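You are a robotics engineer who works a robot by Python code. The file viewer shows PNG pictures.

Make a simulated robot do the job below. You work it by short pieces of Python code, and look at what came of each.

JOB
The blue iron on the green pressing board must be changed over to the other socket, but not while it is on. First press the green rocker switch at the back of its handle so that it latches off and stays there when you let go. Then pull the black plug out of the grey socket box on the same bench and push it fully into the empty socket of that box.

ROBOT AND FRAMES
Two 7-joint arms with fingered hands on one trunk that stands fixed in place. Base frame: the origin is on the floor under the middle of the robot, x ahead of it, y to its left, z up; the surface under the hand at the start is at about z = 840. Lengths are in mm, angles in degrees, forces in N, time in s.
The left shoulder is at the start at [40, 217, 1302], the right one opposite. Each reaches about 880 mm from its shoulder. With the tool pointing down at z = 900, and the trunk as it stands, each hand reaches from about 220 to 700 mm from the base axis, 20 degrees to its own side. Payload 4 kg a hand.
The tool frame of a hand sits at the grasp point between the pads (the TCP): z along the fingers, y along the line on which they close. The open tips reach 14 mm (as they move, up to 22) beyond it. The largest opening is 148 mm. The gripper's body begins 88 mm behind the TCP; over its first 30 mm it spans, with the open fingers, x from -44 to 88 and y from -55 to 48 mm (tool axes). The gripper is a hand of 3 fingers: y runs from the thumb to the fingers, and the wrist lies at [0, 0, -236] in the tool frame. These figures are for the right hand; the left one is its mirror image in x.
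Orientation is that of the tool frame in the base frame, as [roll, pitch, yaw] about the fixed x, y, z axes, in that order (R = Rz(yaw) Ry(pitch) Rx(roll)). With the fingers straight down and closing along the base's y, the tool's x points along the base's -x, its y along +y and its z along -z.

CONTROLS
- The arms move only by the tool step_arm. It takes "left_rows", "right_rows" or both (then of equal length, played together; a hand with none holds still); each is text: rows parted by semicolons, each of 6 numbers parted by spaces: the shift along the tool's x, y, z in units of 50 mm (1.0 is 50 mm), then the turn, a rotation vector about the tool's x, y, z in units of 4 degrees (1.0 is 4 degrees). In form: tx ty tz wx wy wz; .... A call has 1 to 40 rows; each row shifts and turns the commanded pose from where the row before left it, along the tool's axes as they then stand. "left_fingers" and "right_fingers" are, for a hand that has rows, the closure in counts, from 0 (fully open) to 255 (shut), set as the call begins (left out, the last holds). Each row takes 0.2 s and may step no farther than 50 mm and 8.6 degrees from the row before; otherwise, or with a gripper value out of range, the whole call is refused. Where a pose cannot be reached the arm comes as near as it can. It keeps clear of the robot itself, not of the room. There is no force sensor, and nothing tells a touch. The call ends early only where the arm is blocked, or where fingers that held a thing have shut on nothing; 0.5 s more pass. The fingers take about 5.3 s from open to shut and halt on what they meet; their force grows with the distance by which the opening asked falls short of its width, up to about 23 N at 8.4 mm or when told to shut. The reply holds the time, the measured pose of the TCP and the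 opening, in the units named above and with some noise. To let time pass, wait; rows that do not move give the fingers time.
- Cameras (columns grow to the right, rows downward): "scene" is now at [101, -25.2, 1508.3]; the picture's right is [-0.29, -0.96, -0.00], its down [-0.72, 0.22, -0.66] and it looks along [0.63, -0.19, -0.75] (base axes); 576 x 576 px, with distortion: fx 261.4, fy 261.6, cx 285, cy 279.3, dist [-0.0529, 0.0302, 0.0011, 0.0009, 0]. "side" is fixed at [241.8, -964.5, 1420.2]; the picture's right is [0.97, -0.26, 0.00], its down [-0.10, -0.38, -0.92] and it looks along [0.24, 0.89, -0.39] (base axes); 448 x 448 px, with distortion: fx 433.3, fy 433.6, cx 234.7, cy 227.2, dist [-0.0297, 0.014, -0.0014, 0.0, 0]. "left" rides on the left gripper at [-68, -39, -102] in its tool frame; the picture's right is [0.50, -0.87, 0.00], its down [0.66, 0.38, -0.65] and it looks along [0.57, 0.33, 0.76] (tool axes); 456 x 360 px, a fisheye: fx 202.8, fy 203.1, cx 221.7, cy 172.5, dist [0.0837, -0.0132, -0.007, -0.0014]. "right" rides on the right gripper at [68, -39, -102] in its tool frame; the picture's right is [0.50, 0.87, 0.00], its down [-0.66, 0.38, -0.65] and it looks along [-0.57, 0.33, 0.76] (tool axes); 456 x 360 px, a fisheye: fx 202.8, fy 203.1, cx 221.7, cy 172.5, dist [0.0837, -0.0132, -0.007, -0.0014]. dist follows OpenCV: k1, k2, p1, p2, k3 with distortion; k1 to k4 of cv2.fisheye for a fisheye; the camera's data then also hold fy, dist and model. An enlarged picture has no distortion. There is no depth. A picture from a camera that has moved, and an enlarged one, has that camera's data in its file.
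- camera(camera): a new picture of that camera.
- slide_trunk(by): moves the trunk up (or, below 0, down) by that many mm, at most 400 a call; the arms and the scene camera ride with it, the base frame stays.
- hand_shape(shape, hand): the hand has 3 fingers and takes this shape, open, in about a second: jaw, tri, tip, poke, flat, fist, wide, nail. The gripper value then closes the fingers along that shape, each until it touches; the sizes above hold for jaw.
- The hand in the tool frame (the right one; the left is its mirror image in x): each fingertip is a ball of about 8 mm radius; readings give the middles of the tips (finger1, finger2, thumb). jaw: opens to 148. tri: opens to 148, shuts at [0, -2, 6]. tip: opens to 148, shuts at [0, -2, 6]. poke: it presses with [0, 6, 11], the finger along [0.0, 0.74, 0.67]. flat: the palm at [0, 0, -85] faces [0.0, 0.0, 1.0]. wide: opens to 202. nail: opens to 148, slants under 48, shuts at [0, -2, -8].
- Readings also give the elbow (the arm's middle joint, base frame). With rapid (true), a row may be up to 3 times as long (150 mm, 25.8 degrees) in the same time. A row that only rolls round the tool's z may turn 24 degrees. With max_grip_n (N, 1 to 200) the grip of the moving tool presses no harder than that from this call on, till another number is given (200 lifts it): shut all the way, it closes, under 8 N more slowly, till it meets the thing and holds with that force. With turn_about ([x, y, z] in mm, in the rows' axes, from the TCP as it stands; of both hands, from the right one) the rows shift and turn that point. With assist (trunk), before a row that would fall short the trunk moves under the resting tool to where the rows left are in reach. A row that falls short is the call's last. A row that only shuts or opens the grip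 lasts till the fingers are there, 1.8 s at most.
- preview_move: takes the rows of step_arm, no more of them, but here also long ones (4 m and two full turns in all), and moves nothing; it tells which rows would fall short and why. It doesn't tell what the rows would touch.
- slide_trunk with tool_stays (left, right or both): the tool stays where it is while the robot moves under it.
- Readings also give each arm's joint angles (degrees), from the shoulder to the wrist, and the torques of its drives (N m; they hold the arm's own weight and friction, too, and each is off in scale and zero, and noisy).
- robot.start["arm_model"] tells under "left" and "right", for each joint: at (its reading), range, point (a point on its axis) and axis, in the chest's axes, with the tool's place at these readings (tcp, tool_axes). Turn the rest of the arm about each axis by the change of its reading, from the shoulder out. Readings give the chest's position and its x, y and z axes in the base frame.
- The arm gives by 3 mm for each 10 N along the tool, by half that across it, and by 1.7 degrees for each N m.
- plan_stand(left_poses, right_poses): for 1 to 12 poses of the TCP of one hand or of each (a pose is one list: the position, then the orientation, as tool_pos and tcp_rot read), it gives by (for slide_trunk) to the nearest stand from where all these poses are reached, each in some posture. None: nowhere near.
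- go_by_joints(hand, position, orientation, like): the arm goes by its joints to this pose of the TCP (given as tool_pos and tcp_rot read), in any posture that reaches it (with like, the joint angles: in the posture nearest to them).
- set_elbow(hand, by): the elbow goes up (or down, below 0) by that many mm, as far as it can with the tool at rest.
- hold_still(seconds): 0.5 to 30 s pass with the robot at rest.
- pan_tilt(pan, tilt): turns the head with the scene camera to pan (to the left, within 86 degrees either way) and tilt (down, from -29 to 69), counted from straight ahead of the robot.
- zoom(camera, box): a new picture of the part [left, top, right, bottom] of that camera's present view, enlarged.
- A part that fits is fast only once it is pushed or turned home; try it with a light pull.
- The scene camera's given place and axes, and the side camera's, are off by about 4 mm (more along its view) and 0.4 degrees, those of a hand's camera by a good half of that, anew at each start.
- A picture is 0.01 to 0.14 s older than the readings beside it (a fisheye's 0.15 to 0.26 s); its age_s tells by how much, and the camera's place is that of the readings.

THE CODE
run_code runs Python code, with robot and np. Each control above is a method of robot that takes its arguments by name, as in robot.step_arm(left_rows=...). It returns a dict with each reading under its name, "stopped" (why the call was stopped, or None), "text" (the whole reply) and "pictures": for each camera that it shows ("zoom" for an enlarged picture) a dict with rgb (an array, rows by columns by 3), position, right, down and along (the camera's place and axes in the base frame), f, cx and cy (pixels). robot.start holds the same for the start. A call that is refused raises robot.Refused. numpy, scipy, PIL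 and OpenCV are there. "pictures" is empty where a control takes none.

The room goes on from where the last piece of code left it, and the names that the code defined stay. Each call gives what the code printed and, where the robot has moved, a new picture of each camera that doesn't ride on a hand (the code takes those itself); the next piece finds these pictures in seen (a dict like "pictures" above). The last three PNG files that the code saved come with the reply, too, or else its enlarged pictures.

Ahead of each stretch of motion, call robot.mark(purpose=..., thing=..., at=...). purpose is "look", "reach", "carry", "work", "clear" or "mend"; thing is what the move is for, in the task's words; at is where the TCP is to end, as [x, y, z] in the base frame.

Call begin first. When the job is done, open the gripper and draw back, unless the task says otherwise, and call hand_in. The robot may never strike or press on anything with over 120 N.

Request:
begin()

```text
The code runs in /workdir/runs/start0.
t: 0.0
left_tool_pos: [451.6, 33.6, 1284.1]
left_tcp_rot: [179.9, -0.1, -179.9]
left_opening: 147.9
left_shape: jaw
left_fingertips: [[-71.2, 41.4, 6.0], [70.7, 41.6, 5.9], [-0.4, -83.0, 5.5]]
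left_joint angles: [119.4, 17.0, -91.3, 91.3, -102.1, 119.0, -54.8]
left_joint torques: [15.48, 1.27, 5.75, -2.82, -0.12, 0.03, 0.1]
left_elbow: [353.0, 295.5, 1477.0]
right_tool_pos: [302.9, -338.2, 1289.5]
right_tcp_rot: [179.9, 0.2, 180.0]
right_opening: 148.0
right_shape: jaw
right_fingertips: [[70.8, 40.6, 6.7], [-71.1, 40.7, 5.7], [-0.2, -81.6, 6.3]]
right_joint angles: [-8.0, 120.2, 36.4, 124.2, -87.9, 113.2, 100.2]
right_joint torques: [6.16, 12.02, 3.25, -3.23, 0.04, 0.06, -0.04]
right_elbow: [92.0, -522.5, 1497.6]
trunk travel left (down, up): [-471.0, 35.0]
chest position: [3.5, -2.3, 1300.9]
chest axes: [[1.0, 0.0, -0.0036], [0.0, 1.0, 0.0014], [0.0036, -0.0014, 1.0]]
head pan, tilt: [-17.0, 48.6]
at 0 s; pictures: scene, side
```

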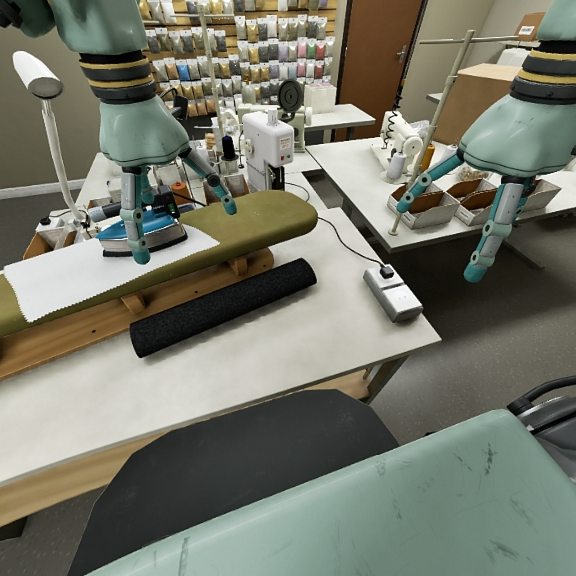

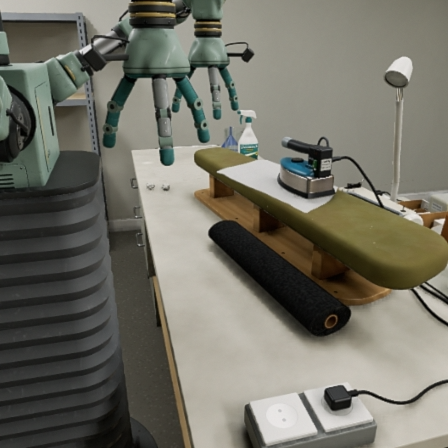

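```python
import json
print(robot.start.keys())
print(robot.start['text'])
print(json.dumps(robot.start['arm_model'],default=str))
from PIL import Image
def sv(p,n): Image.fromarray(p['rgb']).save(n)
z1=robot.zoom(camera='side',box=[265,120,365,220])['pictures']['zoom']; sv(z1,'z1.png')
z2=robot.zoom(camera='side',box=[235,320,390,448])['pictures']['zoom']; sv(z2,'z2.png')
z3=robot.zoom(camera='scene',box=[345,245,440,340])['pictures']['zoom']; sv(z3,'z3.png')
for z in (z1,z2,z3): print({k:(v if k!='rgb' else v.shape) for k,v in z.items()})
```

```text
dict_keys(['stopped', 'text', 't', 'left_tool_pos', 'left_tcp_rot', 'left_opening', 'left_shape', 'left_fingertips', 'left_joint angles', 'left_joint torques', 'left_elbow', 'right_tool_pos', 'right_tcp_rot', 'right_opening', 'right_shape', 'right_fingertips', 'right_joint angles', 'right_joint torques', 'right_elbow', 'trunk travel left (down, up)', 'chest position', 'chest axes', 'head pan, tilt', 'pictures', 'arm_model'])
t: 0.0
left_tool_pos: [451.6, 33.6, 1284.1]
left_tcp_rot: [179.9, -0.1, -179.9]
left_opening: 147.9
left_shape: jaw
left_fingertips: [[-71.2, 41.4, 6.0], [70.7, 41.6, 5.9], [-0.4, -83.0, 5.5]]
left_joint angles: [119.4, 17.0, -91.3, 91.3, -102.1, 119.0, -54.8]
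left_joint torques: [15.48, 1.27, 5.75, -2.82, -0.12, 0.03, 0.1]
left_elbow: [353.0, 295.5, 1477.0]
right_tool_pos: [302.9, -338.2, 1289.5]
right_tcp_rot: [179.9, 0.2, 180.0]
right_opening: 148.0
right_shape: jaw
right_fingertips: [[70.8, 40.6, 6.7], [-71.1, 40.7, 5.7], [-0.2, -81.6, 6.3]]
right_joint angles: [-8.0, 120.2, 36.4, 124.2, -87.9, 113.2, 100.2]
right_joint torques: [6.16, 12.02, 3.25, -3.23, 0.04, 0.06, -0.04]
right_elbow: [92.0, -522.5, 1497.6]
trunk travel left (down, up): [-471.0, 35.0]
chest position: [3.5, -2.3, 1300.9]
chest axes: [[1.0, 0.0, -0.0036], [0.0, 1.0, 0.0014], [0.0036, -0.0014, 1.0]]
head pan, tilt: [-17.0, 48.6]
{"left": {"at": [119.39, 17.04, -91.25, 91.26, -102.12, 119.0, -54.78], "range": [[-66.0, 170.0], [-23.0, 147.0], [-147.0, 147.0], [2.0, 144.0], [-164.0, 164.0], [-164.0, 164.0], [-172.0, 172.0]], "point": [[35.3, 148.3, 0.7], [35.3, 218.4, 0.6], [126.4, 250.6, 52.3], [346.9, 296.9, 176.8], [394.1, 219.6, 201.4], [440.8, 37.9, 223.5], [441.1, 37.8, 168.5]], "axis": [[0.0, -1.0, 0.0014], [-0.4939, 0.0012, 0.8695], [-0.8313, -0.2937, -0.4718], [0.4883, 0.0197, -0.8725], [-0.2472, 0.9619, -0.1167], [0.4962, 0.7084, 0.502], [-0.0063, 0.0018, 1.0]], "slides": [false, false, false, false, false, false, false], "tcp": [442.3, 37.5, -12.2], "tool_axes": [[-1.0, 0.0, -0.0063], [0.0, 1.0, -0.0018], [0.0063, -0.0018, -1.0]]}, "right": {"at": [-7.97, 120.16, 36.39, 124.22, -87.92, 113.16, 100.16], "range": [[-66.0, 170.0], [-23.0, 147.0], [-147.0, 147.0], [2.0, 144.0], [-164.0, 164.0], [-164.0, 164.0], [-172.0, 172.0]], "point": [[35.3, -144.6, 1.2], [35.3, -214.7, 1.3], [42.8, -309.4, 55.9], [86.2, -521.3, 195.5], [162.9, -472.6, 219.0], [291.1, -334.2, 228.4], [291.5, -334.2, 173.4]], "axis": [[0.0, -1.0, 0.0014], [-0.9908, 0.0002, 0.1351], [0.0679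, -0.8639, 0.499], [-0.4937, 0.4055, 0.7693], [0.6787, 0.7327, 0.0493], [-0.1465, 0.8522, -0.5024], [0.0081, -0.0012, -1.0]], "slides": [false, false, false, false, false, false, false], "tcp": [293.0, -334.4, -7.3], "tool_axes": [[-1.0, 0.0025, -0.0081], [0.0025, 1.0, -0.0011], [0.0081, -0.0012, -1.0]]}}
{'position': array([ 241.8, -964.5, 1420.2]), 'right': array([ 0.9658, -0.2594,  0.    ]), 'down': array([-0.1007, -0.375 , -0.9216]), 'along': array([ 0.2391,  0.89  , -0.3882]), 'f': 1932.3, 'cx': -135.1, 'cy': 479.4, 'age_s': 0.097, 'rgb': (448, 448, 3)}
{'position': array([ 241.8, -964.5, 1420.2]), 'right': array([ 0.9658, -0.2594,  0.    ]), 'down': array([-0.1007, -0.375 , -0.9216]), 'along': array([ 0.2391,  0.89  , -0.3882]), 'f': 1238.9, 'cx': -1.1, 'cy': -228.3, 'age_s': 0.097, 'rgb': (448, 448, 3)}
{'position': array([ 101. ,  -25.2, 1508.3]), 'right': array([-2.924e-01, -9.563e-01, -3.000e-04]), 'down': array([-0.7195,  0.2202, -0.6587]), 'along': array([ 0.63  , -0.1924, -0.7524]), 'f': 1549.2, 'cx': -356.5, 'cy': 209.0, 'age_s': 0.038, 'rgb': (576, 576, 3)}
at 0 s; pictures: z1.png, z2.png, z3.png
```

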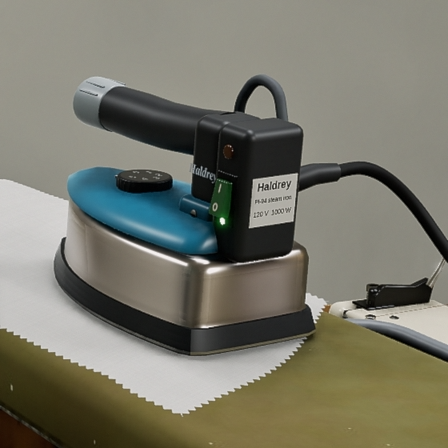

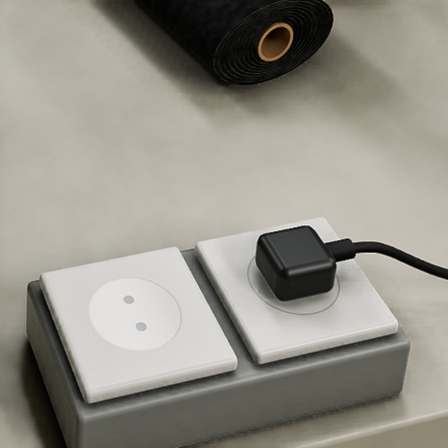

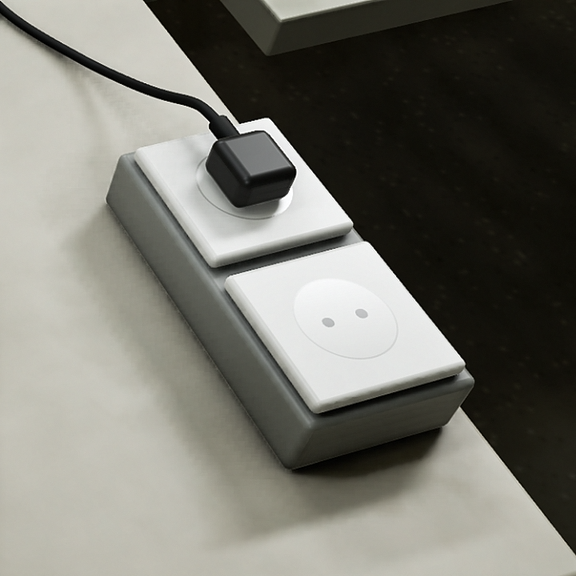

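```python
z4=robot.zoom(camera='side',box=[300,140,340,180])['pictures']['zoom']; sv(z4,'z4.png')
z5=robot.zoom(camera='scene',box=[90,170,200,280])['pictures']['zoom']; sv(z5,'z5.png')
l=robot.camera(camera='left')['pictures']['left']; r=robot.camera(camera='right')['pictures']['right']
Image.fromarray(np.hstack([l['rgb'],r['rgb']])).save('lr.png')
print({k:(v if k!='rgb' else v.shape) for k,v in l.items()})
```

```text
{'position': array([ 520.4,   -6.5, 1385.3]), 'right': array([-4.990e-01, -8.666e-01, -4.000e-04]), 'down': array([-0.6558,  0.3773,  0.654 ]), 'along': array([-0.5665,  0.3266, -0.7565]), 'f': 202.8, 'cx': 221.7, 'cy': 172.5, 'fy': 203.1, 'dist': array([ 0.0837, -0.0132, -0.007 , -0.0014]), 'model': 'fisheye', 'age_s': 0.213, 'rgb': (360, 456, 3)}
at 0 s; pictures: z4.png, z5.png, lr.png
```

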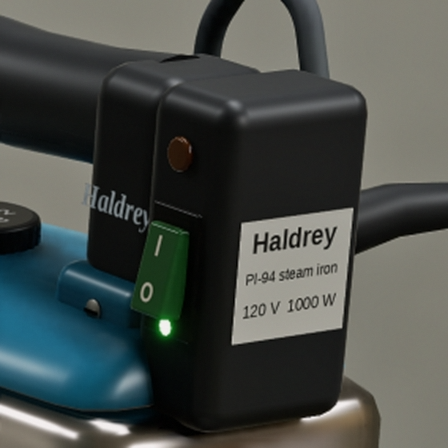

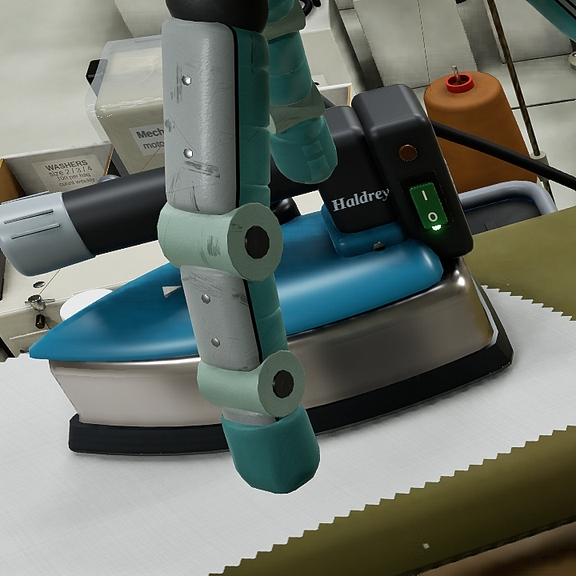

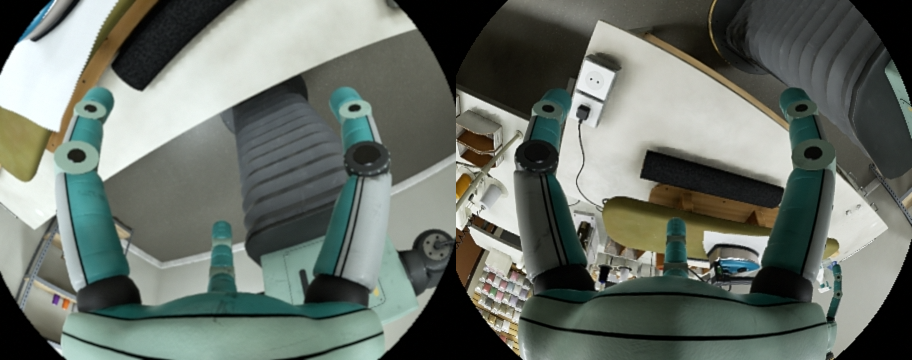

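```python
from scipy.spatial.transform import Rotation as Rot
def ray(p,u,v):
    d=p['right']*(u-p['cx'])/p['f']+p['down']*(v-p['cy'])/p.get('fy',p['f'])+p['along']
    return np.array(p['position'],float),d/np.linalg.norm(d)
def tri(*obs):
    A=np.zeros((3,3));b=np.zeros(3);rs=[ray(*o) for o in obs]
    for o,d in rs:
        M=np.eye(3)-np.outer(d,d);A+=M;b+=M@o
    x=np.linalg.solve(A,b)
    return x.round(1),[round(float(np.linalg.norm(np.cross(x-o,d))),1) for o,d in rs]
def proj(p,X):
    d=np.array(X,float)-p['position']
    return np.stack([p['cx']+p['f']*(d@p['right'])/(d@p['along']),p['cy']+p['f']*(d@p['down'])/(d@p['along'])],-1)
def onz(p,u,v,z):
    o,d=ray(p,u,v);return o+d*(z-o[2])/d[2]
print('O',tri((z4,147,293),(z5,432,216)))
print('I',tri((z4,158,245),(z5,424,195)))
print('lamp',tri((z4,179,154),(z5,408,153)))
print('holes',tri((z2,128,299),(z3,328,322)),tri((z2,141,326),(z3,362,313)))
z6=robot.zoom(camera='right',box=[100,45,190,135])['pictures']['zoom']; sv(z6,'z6.png')
z7=robot.zoom(camera='right',box=[245,235,315,305])['pictures']['zoom']; sv(z7,'z7.png')
z8=robot.zoom(camera='scene',box=[145,178,195,228])['pictures']['zoom']; sv(z8,'z8.png')
for z in (z6,z7,z8): print({k:(v if k!='rgb' else v.shape) for k,v in z.items()})
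```

```text
O (array([ 745.3,   87.6, 1117.4]), [0.7, 0.7])
I (array([ 747.3,   87.9, 1128.9]), [0.5, 0.5])
lamp (array([ 751.3,   88.6, 1150.7]), [0.4, 0.4])
holes (array([ 444.9, -486.7,  890.9]), [1.6, 1.6]) (array([ 444.9, -506.1,  891. ]), [1.5, 1.5])
{'position': array([ 233.5, -377.9, 1391.8]), 'right': array([-0.498 ,  0.8672,  0.002 ]), 'down': array([0.6561, 0.3753, 0.6547]), 'along': array([ 0.5669,  0.3275, -0.7559]), 'f': 760.0, 'cx': 574.2, 'cy': 598.2, 'age_s': 0.217, 'rgb': (456, 456, 3)}
{'position': array([ 233.5, -377.9, 1391.8]), 'right': array([-0.498 ,  0.8672,  0.002 ]), 'down': array([0.6561, 0.3753, 0.6547]), 'along': array([ 0.5669,  0.3275, -0.7559]), 'f': 973.0, 'cx': -98.9, 'cy': -307.9, 'age_s': 0.217, 'rgb': (456, 456, 3)}
{'position': array([ 101. ,  -25.2, 1508.3]), 'right': array([-2.924e-01, -9.563e-01, -3.000e-04]), 'down': array([-0.7195,  0.2202, -0.6587]), 'along': array([ 0.63  , -0.1924, -0.7524]), 'f': 2892.9, 'cx': 1581.6, 'cy': 1146.8, 'age_s': 0.038, 'rgb': (576, 576, 3)}
at 0 s; pictures: z6.png, z7.png, z8.png
```

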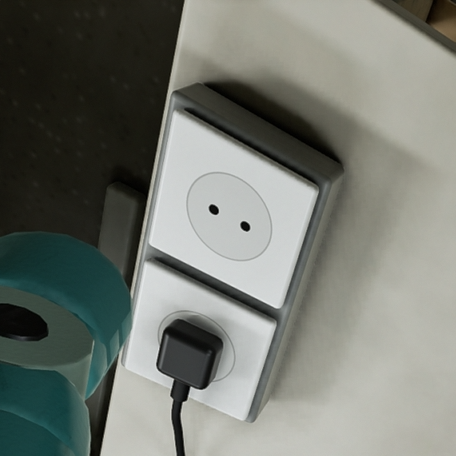

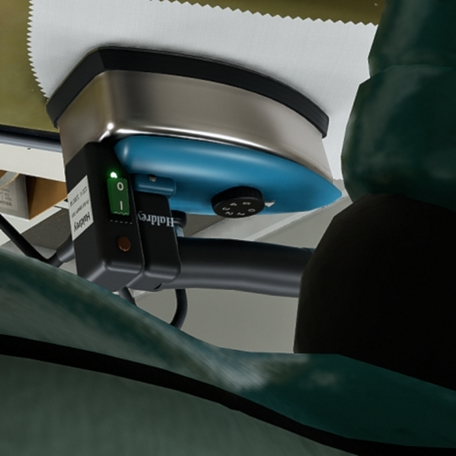

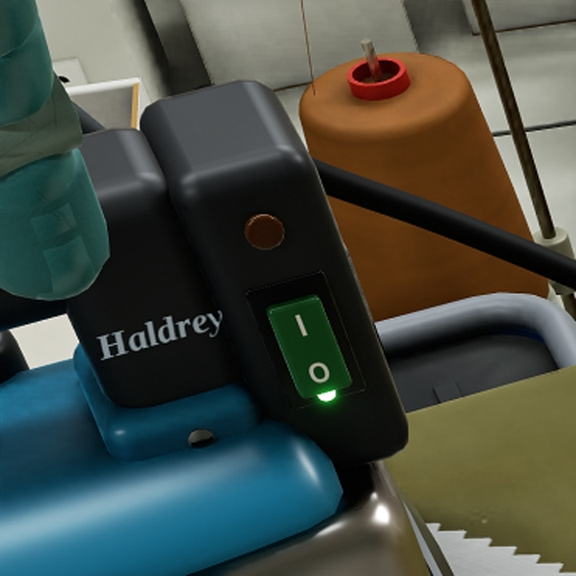

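```python
print('O',tri((z4,147,293),(z8,319,372),(z7,120,186)))
print('I',tri((z4,158,245),(z8,301,325),(z7,121,205)))
print('lamp',tri((z4,179,154),(z8,264,231),(z7,124,243)))
for n,a,b in [('tl',(150,223),(268,307)),('tr',(180,229),(318,295)),('bl',(131,308),(301,400)),('br',(162,319),(352,386)),('led',(165,327),(327,396))]:
    print(n,tri((z4,*a),(z8,*b)))
def hdir(p,a,b):
    n=np.cross(ray(p,*a)[1],ray(p,*b)[1]);d=np.cross(n,[0,0,1]);d/=np.linalg.norm(d);return round(np.degrees(np.arctan2(d[1],d[0])),1)
print('label dir',hdir(z4,(240,223),(353,209)),hdir(z4,(231,345),(343,326)), hdir(z1,(191,354),(312,336)))
print('side dir',hdir(z8,(246,291),(323,272)),hdir(z8,(268,307),(318,295)))
print('sole rear near', tri((z1,191,354),(z5,511,367),(z7,100,48)))
print('blue tip', tri((z5,29,353),(z7,343,195)))
print('knob', tri((z1,143,177),(z7,238,205)))
# socket
print('holes',tri((z2,128,299),(z3,328,322),(z6,245,226)),tri((z2,141,326),(z3,362,313),(z6,213.5,209.5)))
print('plate corners')
print(tri((z2,42,274),(z3,316,404),(z6,319,185)))
print(tri((z2,86,393),(z3,465,364),(z6,176,110)))
print(tri((z2,177,247),(z3,226,277),(z6,282,308)))
print(tri((z2,237,362),(z3,367,242),(z6,150,244)))
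print(tri((z2,197,242),(z3,214,258),(z6,276,321)))
print(tri((z2,258,354),(z3,353,223),(z6,146,261)))
print(tri((z2,324,218),(z3,135,150),(z6,246,420)))
print(tri((z2,398,324),(z3,267,118),(z6,125,367)))
zp1=robot.zoom(camera='side',box=[310,370,365,425])['pictures']['zoom']; sv(zp1,'zp1.png')
zp2=robot.zoom(camera='scene',box=[368,254,404,290])['pictures']['zoom']; sv(zp2,'zp2.png')
zp3=robot.zoom(camera='right',box=[112,97,142,127])['pictures']['zoom']; sv(zp3,'zp3.png')
```

```text
O (array([ 745.5,   86.9, 1117. ]), [0.9, 0.8, 1.1])
I (array([ 747.7,   87.2, 1128.4]), [0.9, 0.8, 1.4])
lamp (array([ 752. ,   88.2, 1150.3]), [0.9, 0.9, 1.4])
tl (array([ 747.6,   93.3, 1133.6]), [1.2, 1.2])
tr (array([ 750. ,   82.3, 1134. ]), [0.5, 0.5])
bl (array([ 743.8,   93.2, 1111.9]), [0.4, 0.4])
br (array([ 746.6,   81.7, 1111.8]), [0.2, 0.2])
led (array([ 750.9,   88.6, 1107.7]), [0.2, 0.2])
label dir -170.2 -165.5 -172.1
side dir 100.1 99.1
sole rear near (array([ 729. ,   73.7, 1028.4]), [0.2, 0.9, 0.6])
blue tip (array([ 729.1,  289. , 1088.6]), [0.4, 0.4])
knob (array([ 738.6,  185.3, 1112.2]), [0.2, 0.2])
holes (array([ 445.9, -486.2,  891. ]), [2.6, 0.8, 2.0]) (array([ 445.9, -505.3,  891. ]), [2.5, 0.9, 2.2])
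plate corners
(array([ 405. , -454.5,  888.3]), [1.4, 2.0, 0.9])
(array([ 404.8, -536.1,  889.2]), [2.8, 1.3, 2.4])
(array([ 487.2, -454.1,  887.9]), [1.9, 1.7, 1.6])
(array([ 487.2, -536.8,  887.6]), [2.7, 1.5, 2.7])
(array([ 498.9, -454.6,  888.5]), [1.2, 2.1, 1.3])
(array([ 499.1, -536.4,  889.1]), [2.5, 1.6, 1.9])
(array([ 581.6, -454.2,  886.9]), [1.8, 1.7, 1.4])
(array([ 581.4, -536.7,  887.6]), [2.4, 1.7, 1.4])
at 0 s; pictures: zp1.png, zp2.png, zp3.png
```

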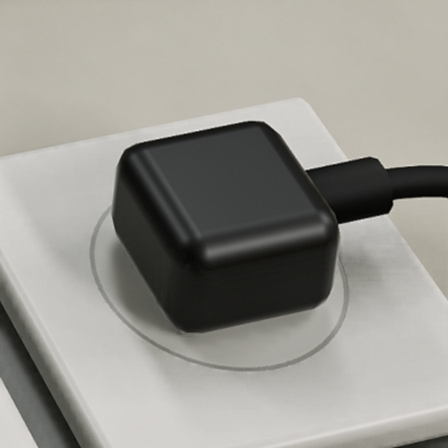

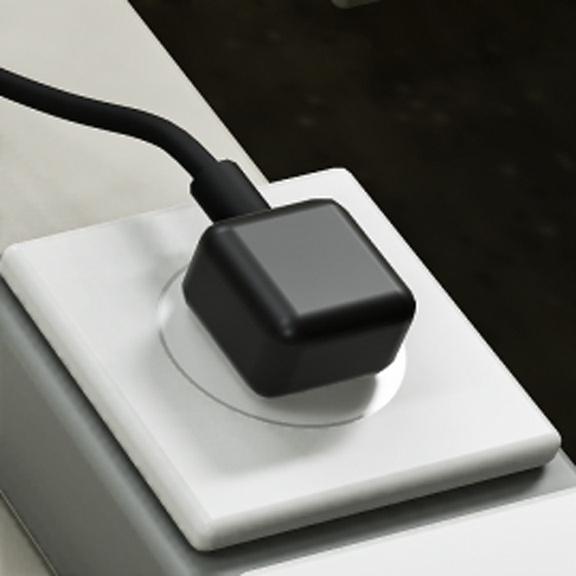

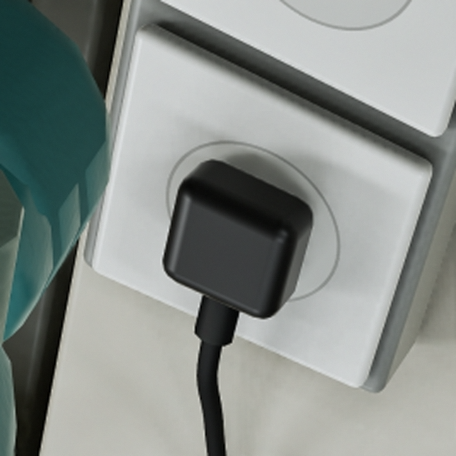

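```python
from scipy.spatial.transform import Slerp
from scipy.interpolate import CubicSpline
def Rm(rpy): return Rot.from_euler('xyz',rpy,degrees=True)
st=robot.start
cmd={h:(np.array(st[h+'_tool_pos'],float),Rm(st[h+'_tcp_rot'])) for h in('left','right')}
def rows_of(p0,R0,poses):
    out=[];p=p0.copy();R=R0
    for q,Q in poses:
        t=R.inv().apply(q-p)/50; w=(R.inv()*Q).as_rotvec(degrees=True)/4
        out.append(' '.join('%.5f'%v for v in (*t,*w))); p=np.array(q,float);R=Q
    return '; '.join(out)
def bez(P,s):
    P=[np.array(p,float) for p in P]
    while len(P)>1: P=[a*(1-s)+b*s for a,b in zip(P[:-1],P[1:])]
    return P[0]
def ease(t): return 0.5-0.5*np.cos(np.pi*t)
def path(h,ctrl,R1,n,rot_end=1.0,rot_start=0.0,start=None):
    p0,R0=start or cmd[h]; sl=Slerp([0,1],Rot.concatenate([R0,R1]))
    return [(bez([p0]+list(ctrl),ease(i/n)),sl(float(np.clip(ease(np.clip((i/n-rot_start)/(rot_end-rot_start),0,1)),0,1)))) for i in range(1,n+1)]
def stats(h,poses):
    p,R=cmd[h];a=b=0
    for q,Q in poses:
        a=max(a,np.linalg.norm(q-p));b=max(b,np.degrees((R.inv()*Q).magnitude()));p,R=q,Q
    return round(a,1),round(b,1)
def show(r,hs=('left','right')):
    print('t',r['t'],'stopped',r['stopped'],'chest',r.get('chest position'))
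    for h in hs:
        print(h,{k[len(h)+1:]:r[k] for k in r if k.startswith(h+'_')})
        print('  cmd',cmd[h][0].round(1),cmd[h][1].as_euler('xyz',degrees=True).round(1))
def play(left=None,right=None,**kw):
    a={}
    for h,ps in(('left',left),('right',right)):
        if ps: a[h+'_rows']=rows_of(*cmd[h],ps)
    r=robot.step_arm(**a,**kw)
    for h,ps in(('left',left),('right',right)):
        if ps: cmd[h]=(np.array(ps[-1][0],float),ps[-1][1])
    show(r,[h for h,ps in(('left',left),('right',right)) if ps]); return r
yaw=np.radians(11.5); d=np.array([np.cos(yaw),np.sin(yaw),0]); lft=np.array([-d[1],d[0],0]); up=np.array([0,0,1.])
def poke_R(roll,ang=47.8):
    u=np.cos(np.radians(roll))*up+np.sin(np.radians(roll))*lft
    c,s=np.cos(np.radians(ang)),np.sin(np.radians(ang))
    z=c*d-s*u;y=s*d+c*u;return Rot.from_matrix(np.column_stack([np.cross(y,z),y,z]))
C=np.array([745.3,87.2,1115.5])
for roll,ang in [(0,47.8),(25,42),(45,40)]:
    R=poke_R(roll,ang); tcp=C-d*(8+20)-R.apply([0,0,6])
    ps=path('left',[tcp-d*110+[0,0,20],tcp],R,18,0.9)
    print(roll,ang,tcp.round(1),R.as_euler('xyz',degrees=True).round(1),stats('left',ps))
    print(robot.preview_move(left_rows=rows_of(*cmd['left'],ps))['text'])
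for yw in (180,90,-90):
    R=Rm([180,0,yw]); ps=path('right',[[540,-495,1100],[540,-495,906]],R,20,0.9)
    ps+= [(np.array([540,-495,940.]),R),(np.array([493,-495,940.]),R),(np.array([446,-495,940.]),R),(np.array([446,-495,900.]),R)]
    print(yw,robot.preview_move(right_rows=rows_of(*cmd['right'],ps))['text'])
```

```text
0 47.8 [ 713.9   80.8 1119.9] [137.8   0.  101.5] (np.float64(28.7), np.float64(8.5))
every row is in reach
left fingertips at the last pose, as now bent (base frame): [[760.0, 19.0, 1146.0], [732.0, 158.0, 1145.0], [657.0, 70.0, 1063.0]]
25 42 [ 713.2   82.4 1119.1] [132.   25.  101.5] (np.float64(28.7), np.float64(8.1))
every row is in reach
left fingertips at the last pose, as now bent (base frame): [[754.0, 37.0, 1175.0], [728.0, 163.0, 1115.0], [668.0, 46.0, 1062.0]]
45 40 [ 712.8   83.4 1118.2] [130.   45.  101.5] (np.float64(28.7), np.float64(8.0))
left hand would fall short: row 14, 15, 16 (row 14: joint 5 at its end (1 is at the shoulder); short by 13.0 mm and 4.0 degrees; another posture of the arm reaches the last pose; with assist the robot looks for a place from which the rows are in reach)
left fingertips at the last pose, as now bent (base frame): [[748.0, 61.0, 1190.0], [728.0, 159.0, 1090.0], [674.0, 29.0, 1073.0]]
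180 right hand would fall short: row 15, 16, 17, 18, 19 (row 15: joint 1, 2 at its end (1 is at the shoulder); short by 11.0 mm and 0.0 degrees; another posture of the arm reaches the last pose; with assist the robot looks for a place from which the rows are in reach)
right fingertips at the last pose, as now bent (base frame): [[372.0, -453.0, 896.0], [514.0, -454.0, 896.0], [443.0, -576.0, 896.0]]
90 right hand would fall short: row 15, 16, 17, 18, 19 (row 15: joint 1, 2 at its end (1 is at the shoulder); short by 11.0 mm and 2.0 degrees; another posture of the arm reaches the last pose; with assist the robot looks for a place from which the rows are in reach)
right fingertips at the last pose, as now bent (base frame): [[484.0, -423.0, 895.0], [484.0, -565.0, 896.0], [361.0, -494.0, 896.0]]
-90 right hand would fall short: row 15, 16, 17, 18, 19 (row 15: joint 1, 2 at its end (1 is at the shoulder); short by 11.0 mm and 2.0 degrees; another posture of the arm reaches the last pose; with assist the robot looks for a place from which the rows are in reach)
right fingertips at the last pose, as now bent (base frame): [[402.0, -565.0, 896.0], [402.0, -423.0, 896.0], [525.0, -495.0, 896.0]]
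at 0 s; pictures: scene, side
```

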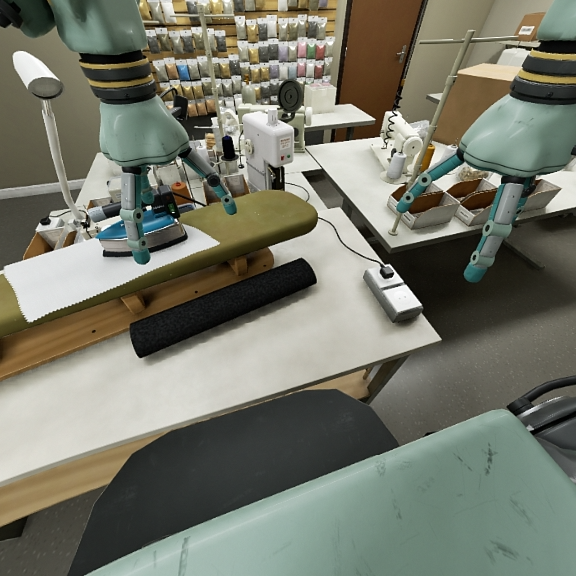

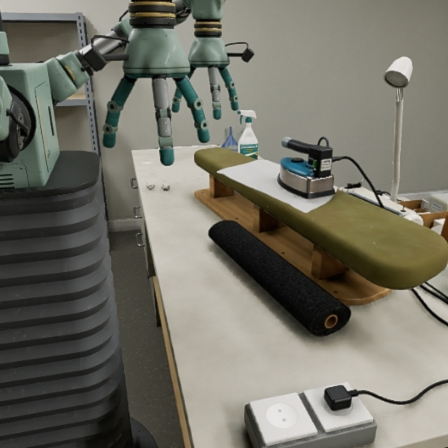

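```python
robot.mark(purpose='reach',thing='green rocker switch',at=[713,82,1119])
r=robot.hand_shape(shape='poke',hand='left'); show(r,['left'])
a=robot.zoom(camera='side',box=[150,10,270,130])['pictures']['zoom']; sv(a,'a.png')
b=robot.camera(camera='left')['pictures']['left']; sv(b,'b.png')
```

```text
t 1.6 stopped None chest [3.5, -2.3, 1300.9]
left {'tool_pos': [451.5, 33.8, 1284.0], 'tcp_rot': [179.9, -0.1, -179.9], 'opening': 0.0, 'shape': 'poke', 'fingertips': [[-14.9, 8.2, -31.2], [15.0, 9.2, -31.4], [0.6, 4.9, 5.3]], 'joint angles': [119.4, 17.0, -91.3, 91.2, -102.1, 119.1, -54.8], 'joint torques': [15.51, 0.69, 5.42, -3.16, 0.01, 0.17, 0.09], 'elbow': [353.0, 295.5, 1477.0]}
  cmd [ 451.6   33.6 1284.1] [ 1.799e+02 -1.000e-01 -1.799e+02]
at 2 s; pictures: scene, side, a.png, b.png
```

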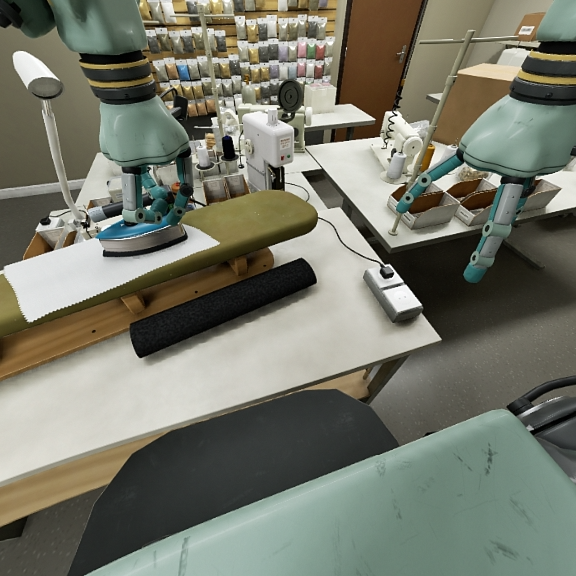

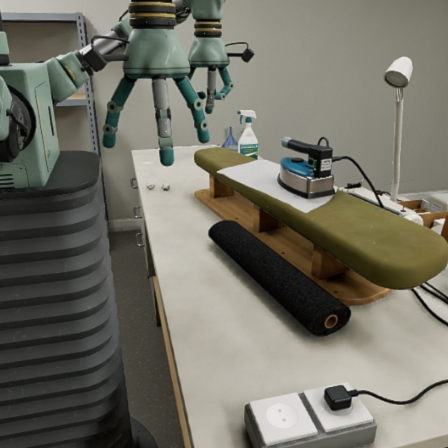

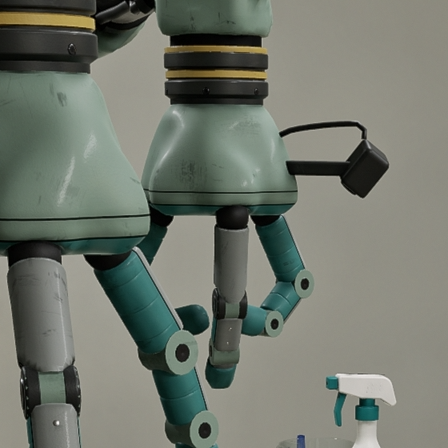

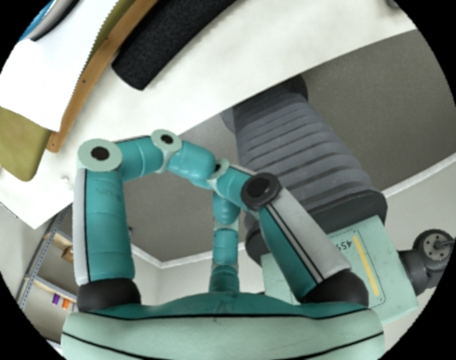

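```python
TIP=np.array([0.3,4.9,5.3])
for roll,ang in [(0,30),(15,30),(25,30),(35,30),(50,30),(70,30),(90,30),(30,35)]:
    R=poke_R(roll,ang); tcp=C-d*(8+25)-R.apply(TIP)
    ps=path('left',[tcp-d*110+[0,0,20],tcp],R,19,0.95)
    print(roll,ang,tcp.round(1),R.as_euler('xyz',degrees=True).round(1),stats('left',ps))
    pv=robot.preview_move(left_rows=rows_of(*cmd['left'],ps)); print(pv['text'])
print(pv.keys())
```

```text
0 30 [ 706.1   78.9 1113.9] [120.    0.  101.5] (np.float64(26.9), np.float64(8.3))
every row is in reach
left fingertips at the last pose, as now bent (base frame): [[686.0, 61.0, 1139.0], [680.0, 90.0, 1139.0], [712.0, 81.0, 1118.0]]
15 30 [ 706.2   78.5 1114. ] [120.   15.  101.5] (np.float64(26.9), np.float64(7.8))
every row is in reach
left fingertips at the last pose, as now bent (base frame): [[685.0, 66.0, 1143.0], [679.0, 95.0, 1135.0], [712.0, 81.0, 1118.0]]
25 30 [ 706.3   78.3 1114.2] [120.   25.  101.5] (np.float64(26.9), np.float64(7.6))
left hand would fall short: row 17 (row 17: joint 3, 5 at its end (1 is at the shoulder); short by 8.0 mm and 3.0 degrees; another posture of the arm reaches the last pose; with assist the robot looks for a place from which the rows are in reach)
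left fingertips at the last pose, as now bent (base frame): [[684.0, 71.0, 1144.0], [679.0, 98.0, 1131.0], [712.0, 81.0, 1118.0]]
35 30 [ 706.3   78.1 1114.4] [120.   35.  101.5] (np.float64(26.9), np.float64(7.4))
left hand would fall short: row 15, 16, 17 (row 15: joint 3, 5 at its end (1 is at the shoulder); short by 11.0 mm and 4.0 degrees; another posture of the arm reaches the last pose; with assist the robot looks for a place from which the rows are in reach)
left fingertips at the last pose, as now bent (base frame): [[683.0, 76.0, 1144.0], [678.0, 100.0, 1127.0], [712.0, 81.0, 1118.0]]
50 30 [ 706.3   77.8 1114.7] [120.   50.  101.5] (np.float64(26.8), np.float64(7.3))
left hand would fall short: row 13, 14, 15, 16, 17, 18 (row 13: joint 5 at its end (1 is at the shoulder); short by 7.0 mm and 2.0 degrees; another posture of the arm reaches the last pose; with assist the robot looks for a place from which the rows are in reach)
left fingertips at the last pose, as now bent (base frame): [[682.0, 82.0, 1143.0], [678.0, 101.0, 1120.0], [712.0, 81.0, 1118.0]]
70 30 [ 706.4   77.6 1115.2] [120.   70.  101.5] (np.float64(26.8), np.float64(7.5))
left hand would fall short: row 12, 13, 14, 15, 16, 17, 18 (row 12: joint 5 at its end (1 is at the shoulder); short by 16.0 mm and 5.0 degrees; another posture of the arm reaches the last pose; with assist the robot looks for a place from which the rows are in reach)
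left fingertips at the last pose, as now bent (base frame): [[680.0, 91.0, 1139.0], [678.0, 101.0, 1111.0], [712.0, 82.0, 1118.0]]
90 30 [ 706.4   77.7 1115.8] [18.5 90.   0. ] (np.float64(26.8), np.float64(7.9))
left hand would fall short: row 11, 12, 13, 14, 15, 16, 17, 18 (row 11: joint 5 at its end (1 is at the shoulder); short by 18.0 mm and 6.0 degrees; another posture of the arm reaches the last pose; with assist the robot looks for a place from which the rows are in reach)
left fingertips at the last pose, as now bent (base frame): [[679.0, 97.0, 1133.0], [679.0, 97.0, 1103.0], [711.0, 82.0, 1118.0]]
30 35 [ 706.1   78.5 1114.8] [125.   30.  101.5] (np.float64(26.8), np.float64(7.3))
left hand would fall short: row 16, 19 (row 16: joint 5 at its end (1 is at the shoulder); short by 4.0 mm and 1.0 degrees; another posture of the arm reaches the last pose; with assist the robot looks for a place from which the rows are in reach)
left fingertips at the last pose, as now bent (base frame): [[685.0, 75.0, 1146.0], [680.0, 100.0, 1131.0], [712.0, 81.0, 1118.0]]
dict_keys(['stopped', 'text', 'left hand would fall short', 'left fingertips at the last pose, as now bent (base frame)', 'pictures'])
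at 2 s; pictures: scene, side
```

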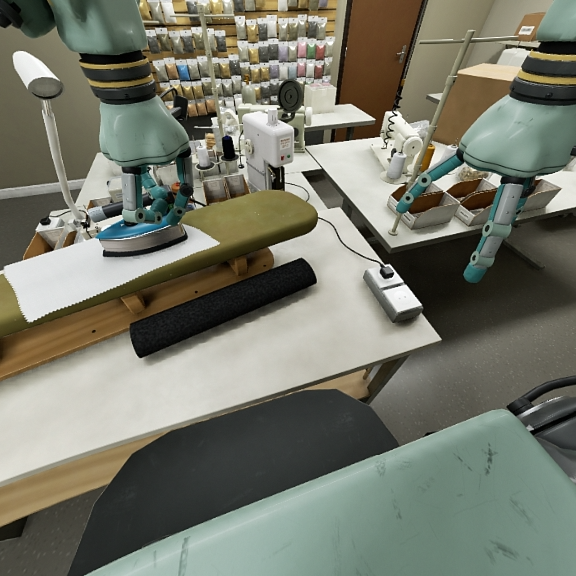

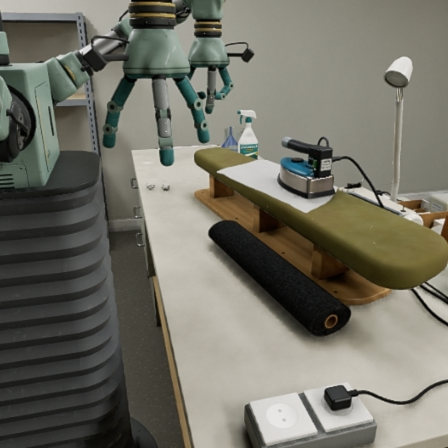

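```python
RP=poke_R(0,32); tcp=C-d*(8+22)-RP.apply(TIP)
ps=path('left',[tcp-d*110+[0,0,20],tcp],RP,19,0.95)
print(stats('left',ps))
pv=robot.preview_move(left_rows=rows_of(*cmd['left'],ps+[(tcp+d*15,RP),(tcp+d*30,RP)])); print(pv['text'])
if 'every row' in pv['text']:
    robot.mark(purpose='reach',thing='green rocker switch',at=tcp.round(1).tolist())
    r=play(left=ps)
    print('tip',np.array(r['left_tool_pos'])+Rm(r['left_tcp_rot']).apply(r['left_fingertips'][2]))
    a=robot.zoom(camera='side',box=[285,140,340,195])['pictures']['zoom']; sv(a,'a.png')
    b=robot.camera(camera='left')['pictures']['left']; sv(b,'b.png')
    c=robot.zoom(camera='right',box=[245,240,295,290])['pictures']['zoom']; sv(c,'c.png')
```

```text
(np.float64(27.1), np.float64(8.2))
every row is in reach
left fingertips at the last pose, as now bent (base frame): [[719.0, 67.0, 1140.0], [713.0, 97.0, 1140.0], [744.0, 88.0, 1118.0]]
t 6.7 stopped None chest [3.9, -2.4, 1300.4]
left {'tool_pos': [707.9, 79.5, 1115.0], 'tcp_rot': [122.1, 0.0, 101.5], 'opening': 0.0, 'shape': 'poke', 'fingertips': [[-17.1, 9.2, -31.7], [16.1, 9.3, -33.0], [0.7, -0.1, 6.3]], 'joint angles': [107.1, 9.2, -128.8, 89.8, -158.1, 76.5, -85.4], 'joint torques': [18.75, 1.52, 5.5, -2.92, -0.52, 0.1, -0.02], 'elbow': [392.2, 252.1, 1391.8]}
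  cmd [ 709.    79.5 1114.2] [122.    0.  101.5]
tip [ 712.93809829   81.23935328 1111.56747676]
at 7 s; pictures: scene, side, a.png, b.png, c.png
```

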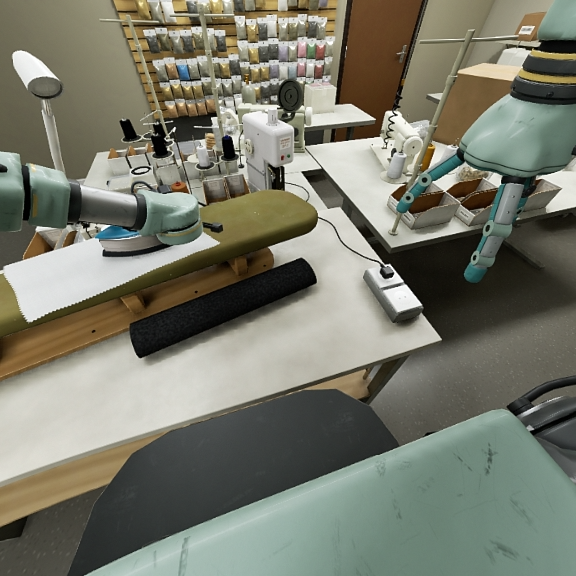

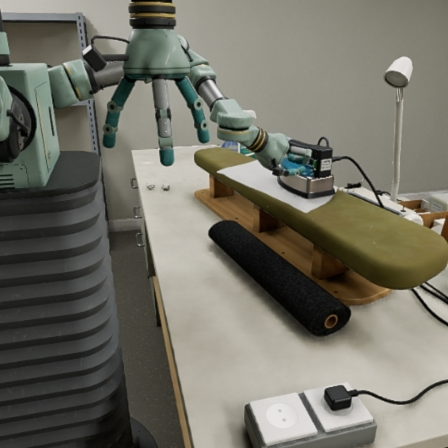

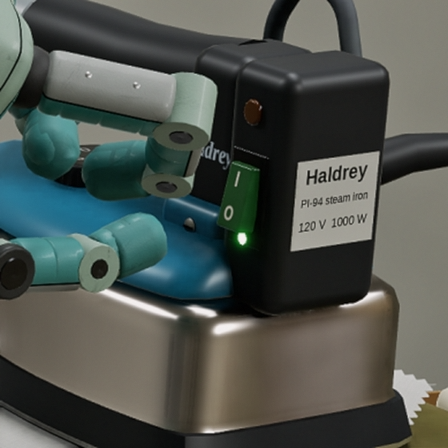

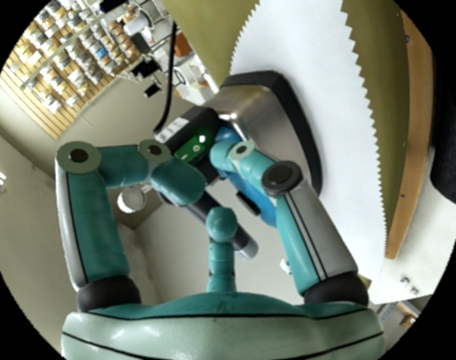

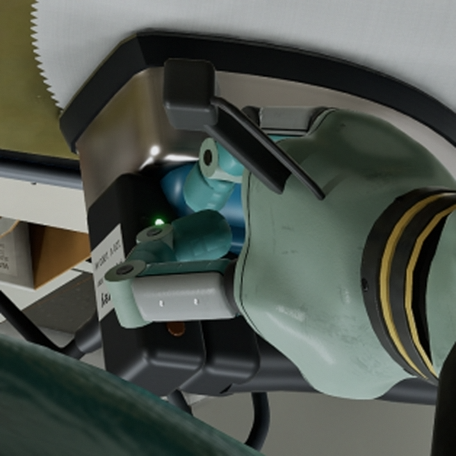

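```python
from PIL import ImageDraw
def over(p,name,pts=(),balls=(),segs=(),k=2):
    im=Image.fromarray(p['rgb']).resize((p['rgb'].shape[1]*k,p['rgb'].shape[0]*k),Image.LANCZOS);D=ImageDraw.Draw(im)
    f=lambda X:(proj(p,X)+0.5)*k-0.5
    for X in pts:
        u,v=f(X);D.line([u-5,v,u+5,v],fill='red');D.line([u,v-5,u,v+5],fill='red')
    for X,rr in balls:
        u,v=f(X);q=k*p['f']*rr/((np.array(X)-p['position'])@p['along']);D.ellipse([u-q,v-q,u+q,v+q],outline='yellow')
    for A,B in segs: D.line([*f(A),*f(B)],fill='magenta')
    im.save(name)
tipw=np.array(r['left_tool_pos'])+Rm(r['left_tcp_rot']).apply([0,0,6])
rr=robot.zoom(camera='left',box=[160,105,250,195]); L1=rr['pictures']['zoom']; print(rr['text'])
S1=robot.zoom(camera='side',box=[290,145,330,185])['pictures']['zoom']
P=[[745.5,86.9,1117],[747.7,87.2,1128.4],[752,88.2,1150.3]]
over(L1,'a.png',P,[(tipw,8)]);over(S1,'b.png',P,[(tipw,8)])
print(tipw)
```

```text
4.83 times; it has an f, cx and cy of its own
[ 712.88069419   80.51333369 1111.81160852]
at 7 s; pictures: a.png, b.png
```

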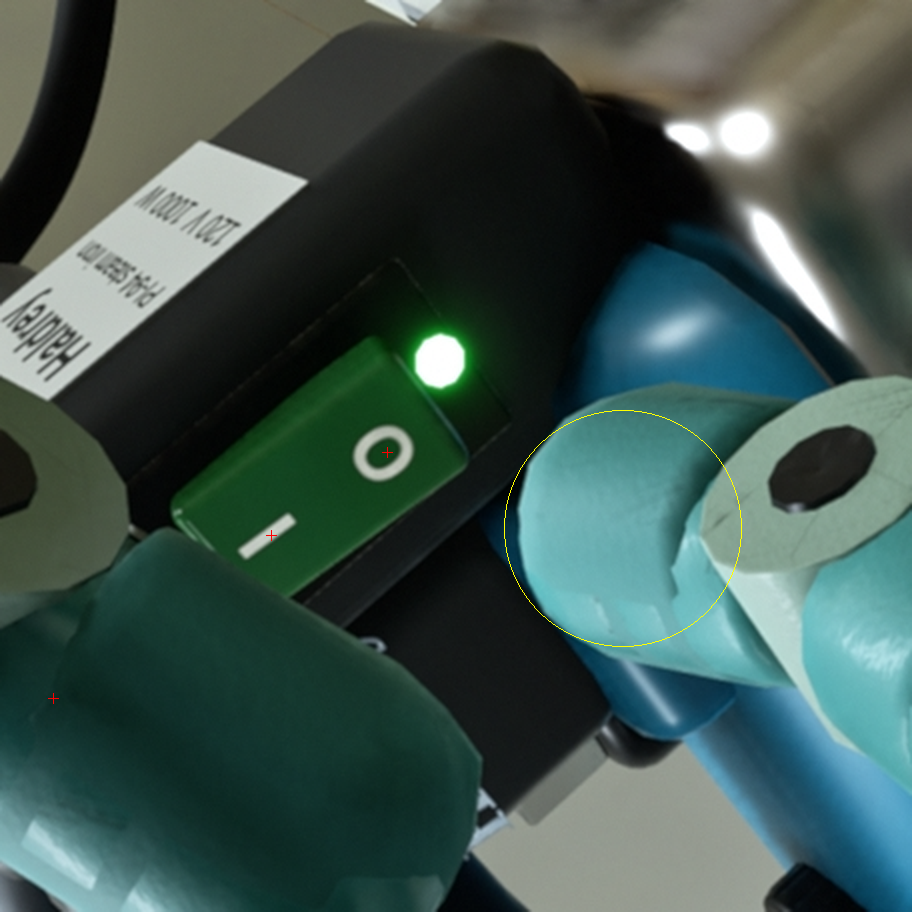

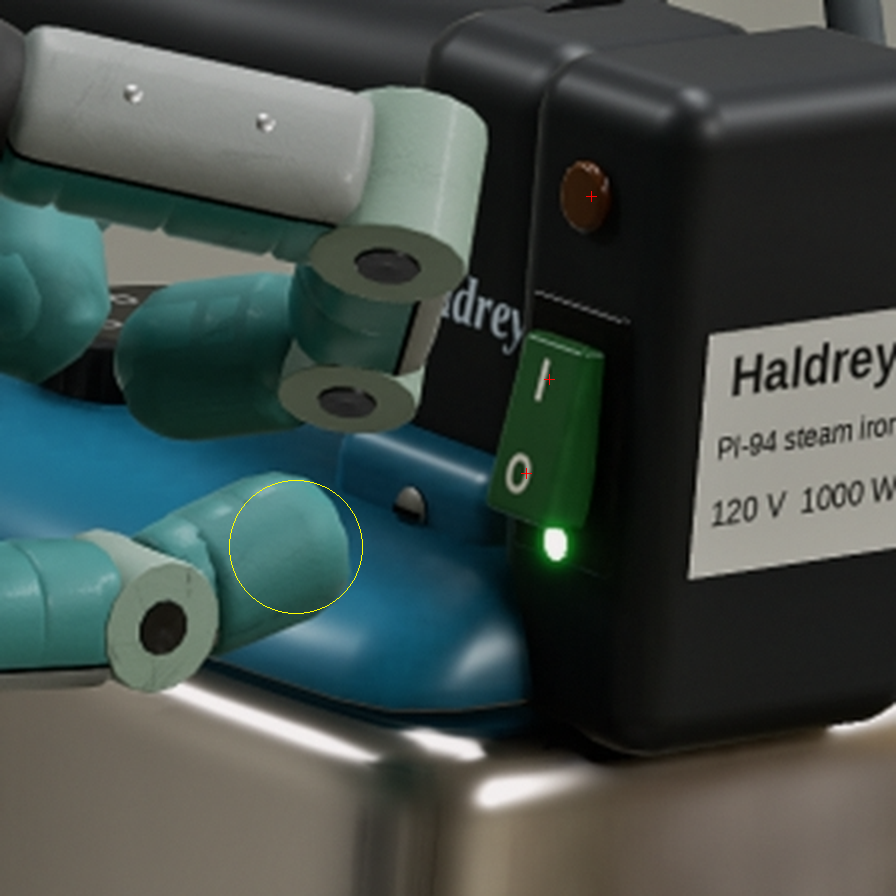

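```python
p0=cmd['left'][0].copy(); pc=p0+(C-8*d-tipw)
ps=[(p0+d*3+[0,0,1.2],RP),(p0+d*9+[0,0,3],RP)]+[(pc+d*s,RP) for s in(-9,-4,-1,1,2.6,4)]
robot.mark(purpose='work',thing='green rocker switch',at=ps[-1][0].round(1).tolist())
r=play(left=ps)
tipw=np.array(r['left_tool_pos'])+Rm(r['left_tcp_rot']).apply(r['left_fingertips'][2]);print(tipw)
L2=robot.zoom(camera='left',box=[170,110,260,200])['pictures']['zoom']
S2=robot.zoom(camera='side',box=[290,145,330,185])['pictures']['zoom']
over(L2,'a.png',P,[(tipw,8)]);over(S2,'b.png',P,[(tipw,8)])
```

```text
t 8.7 stopped None chest [3.5, -2.5, 1300.4]
left {'tool_pos': [734.5, 86.2, 1119.9], 'tcp_rot': [122.1, 0.0, 101.3], 'opening': 0.0, 'shape': 'poke', 'fingertips': [[-17.1, 9.2, -31.7], [16.1, 9.3, -33.0], [0.7, -0.1, 6.3]], 'joint angles': [105.7, 9.2, -127.8, 82.8, -155.1, 71.7, -89.1], 'joint torques': [18.32, 1.02, 4.79, -4.04, -0.94, 0.03, 0.07], 'elbow': [396.5, 248.7, 1382.8]}
  cmd [ 737.5   85.4 1117.8] [122.    0.  101.5]
[ 739.54413907   87.92175644 1116.46747676]
at 9 s; pictures: scene, side, a.png, b.png
```

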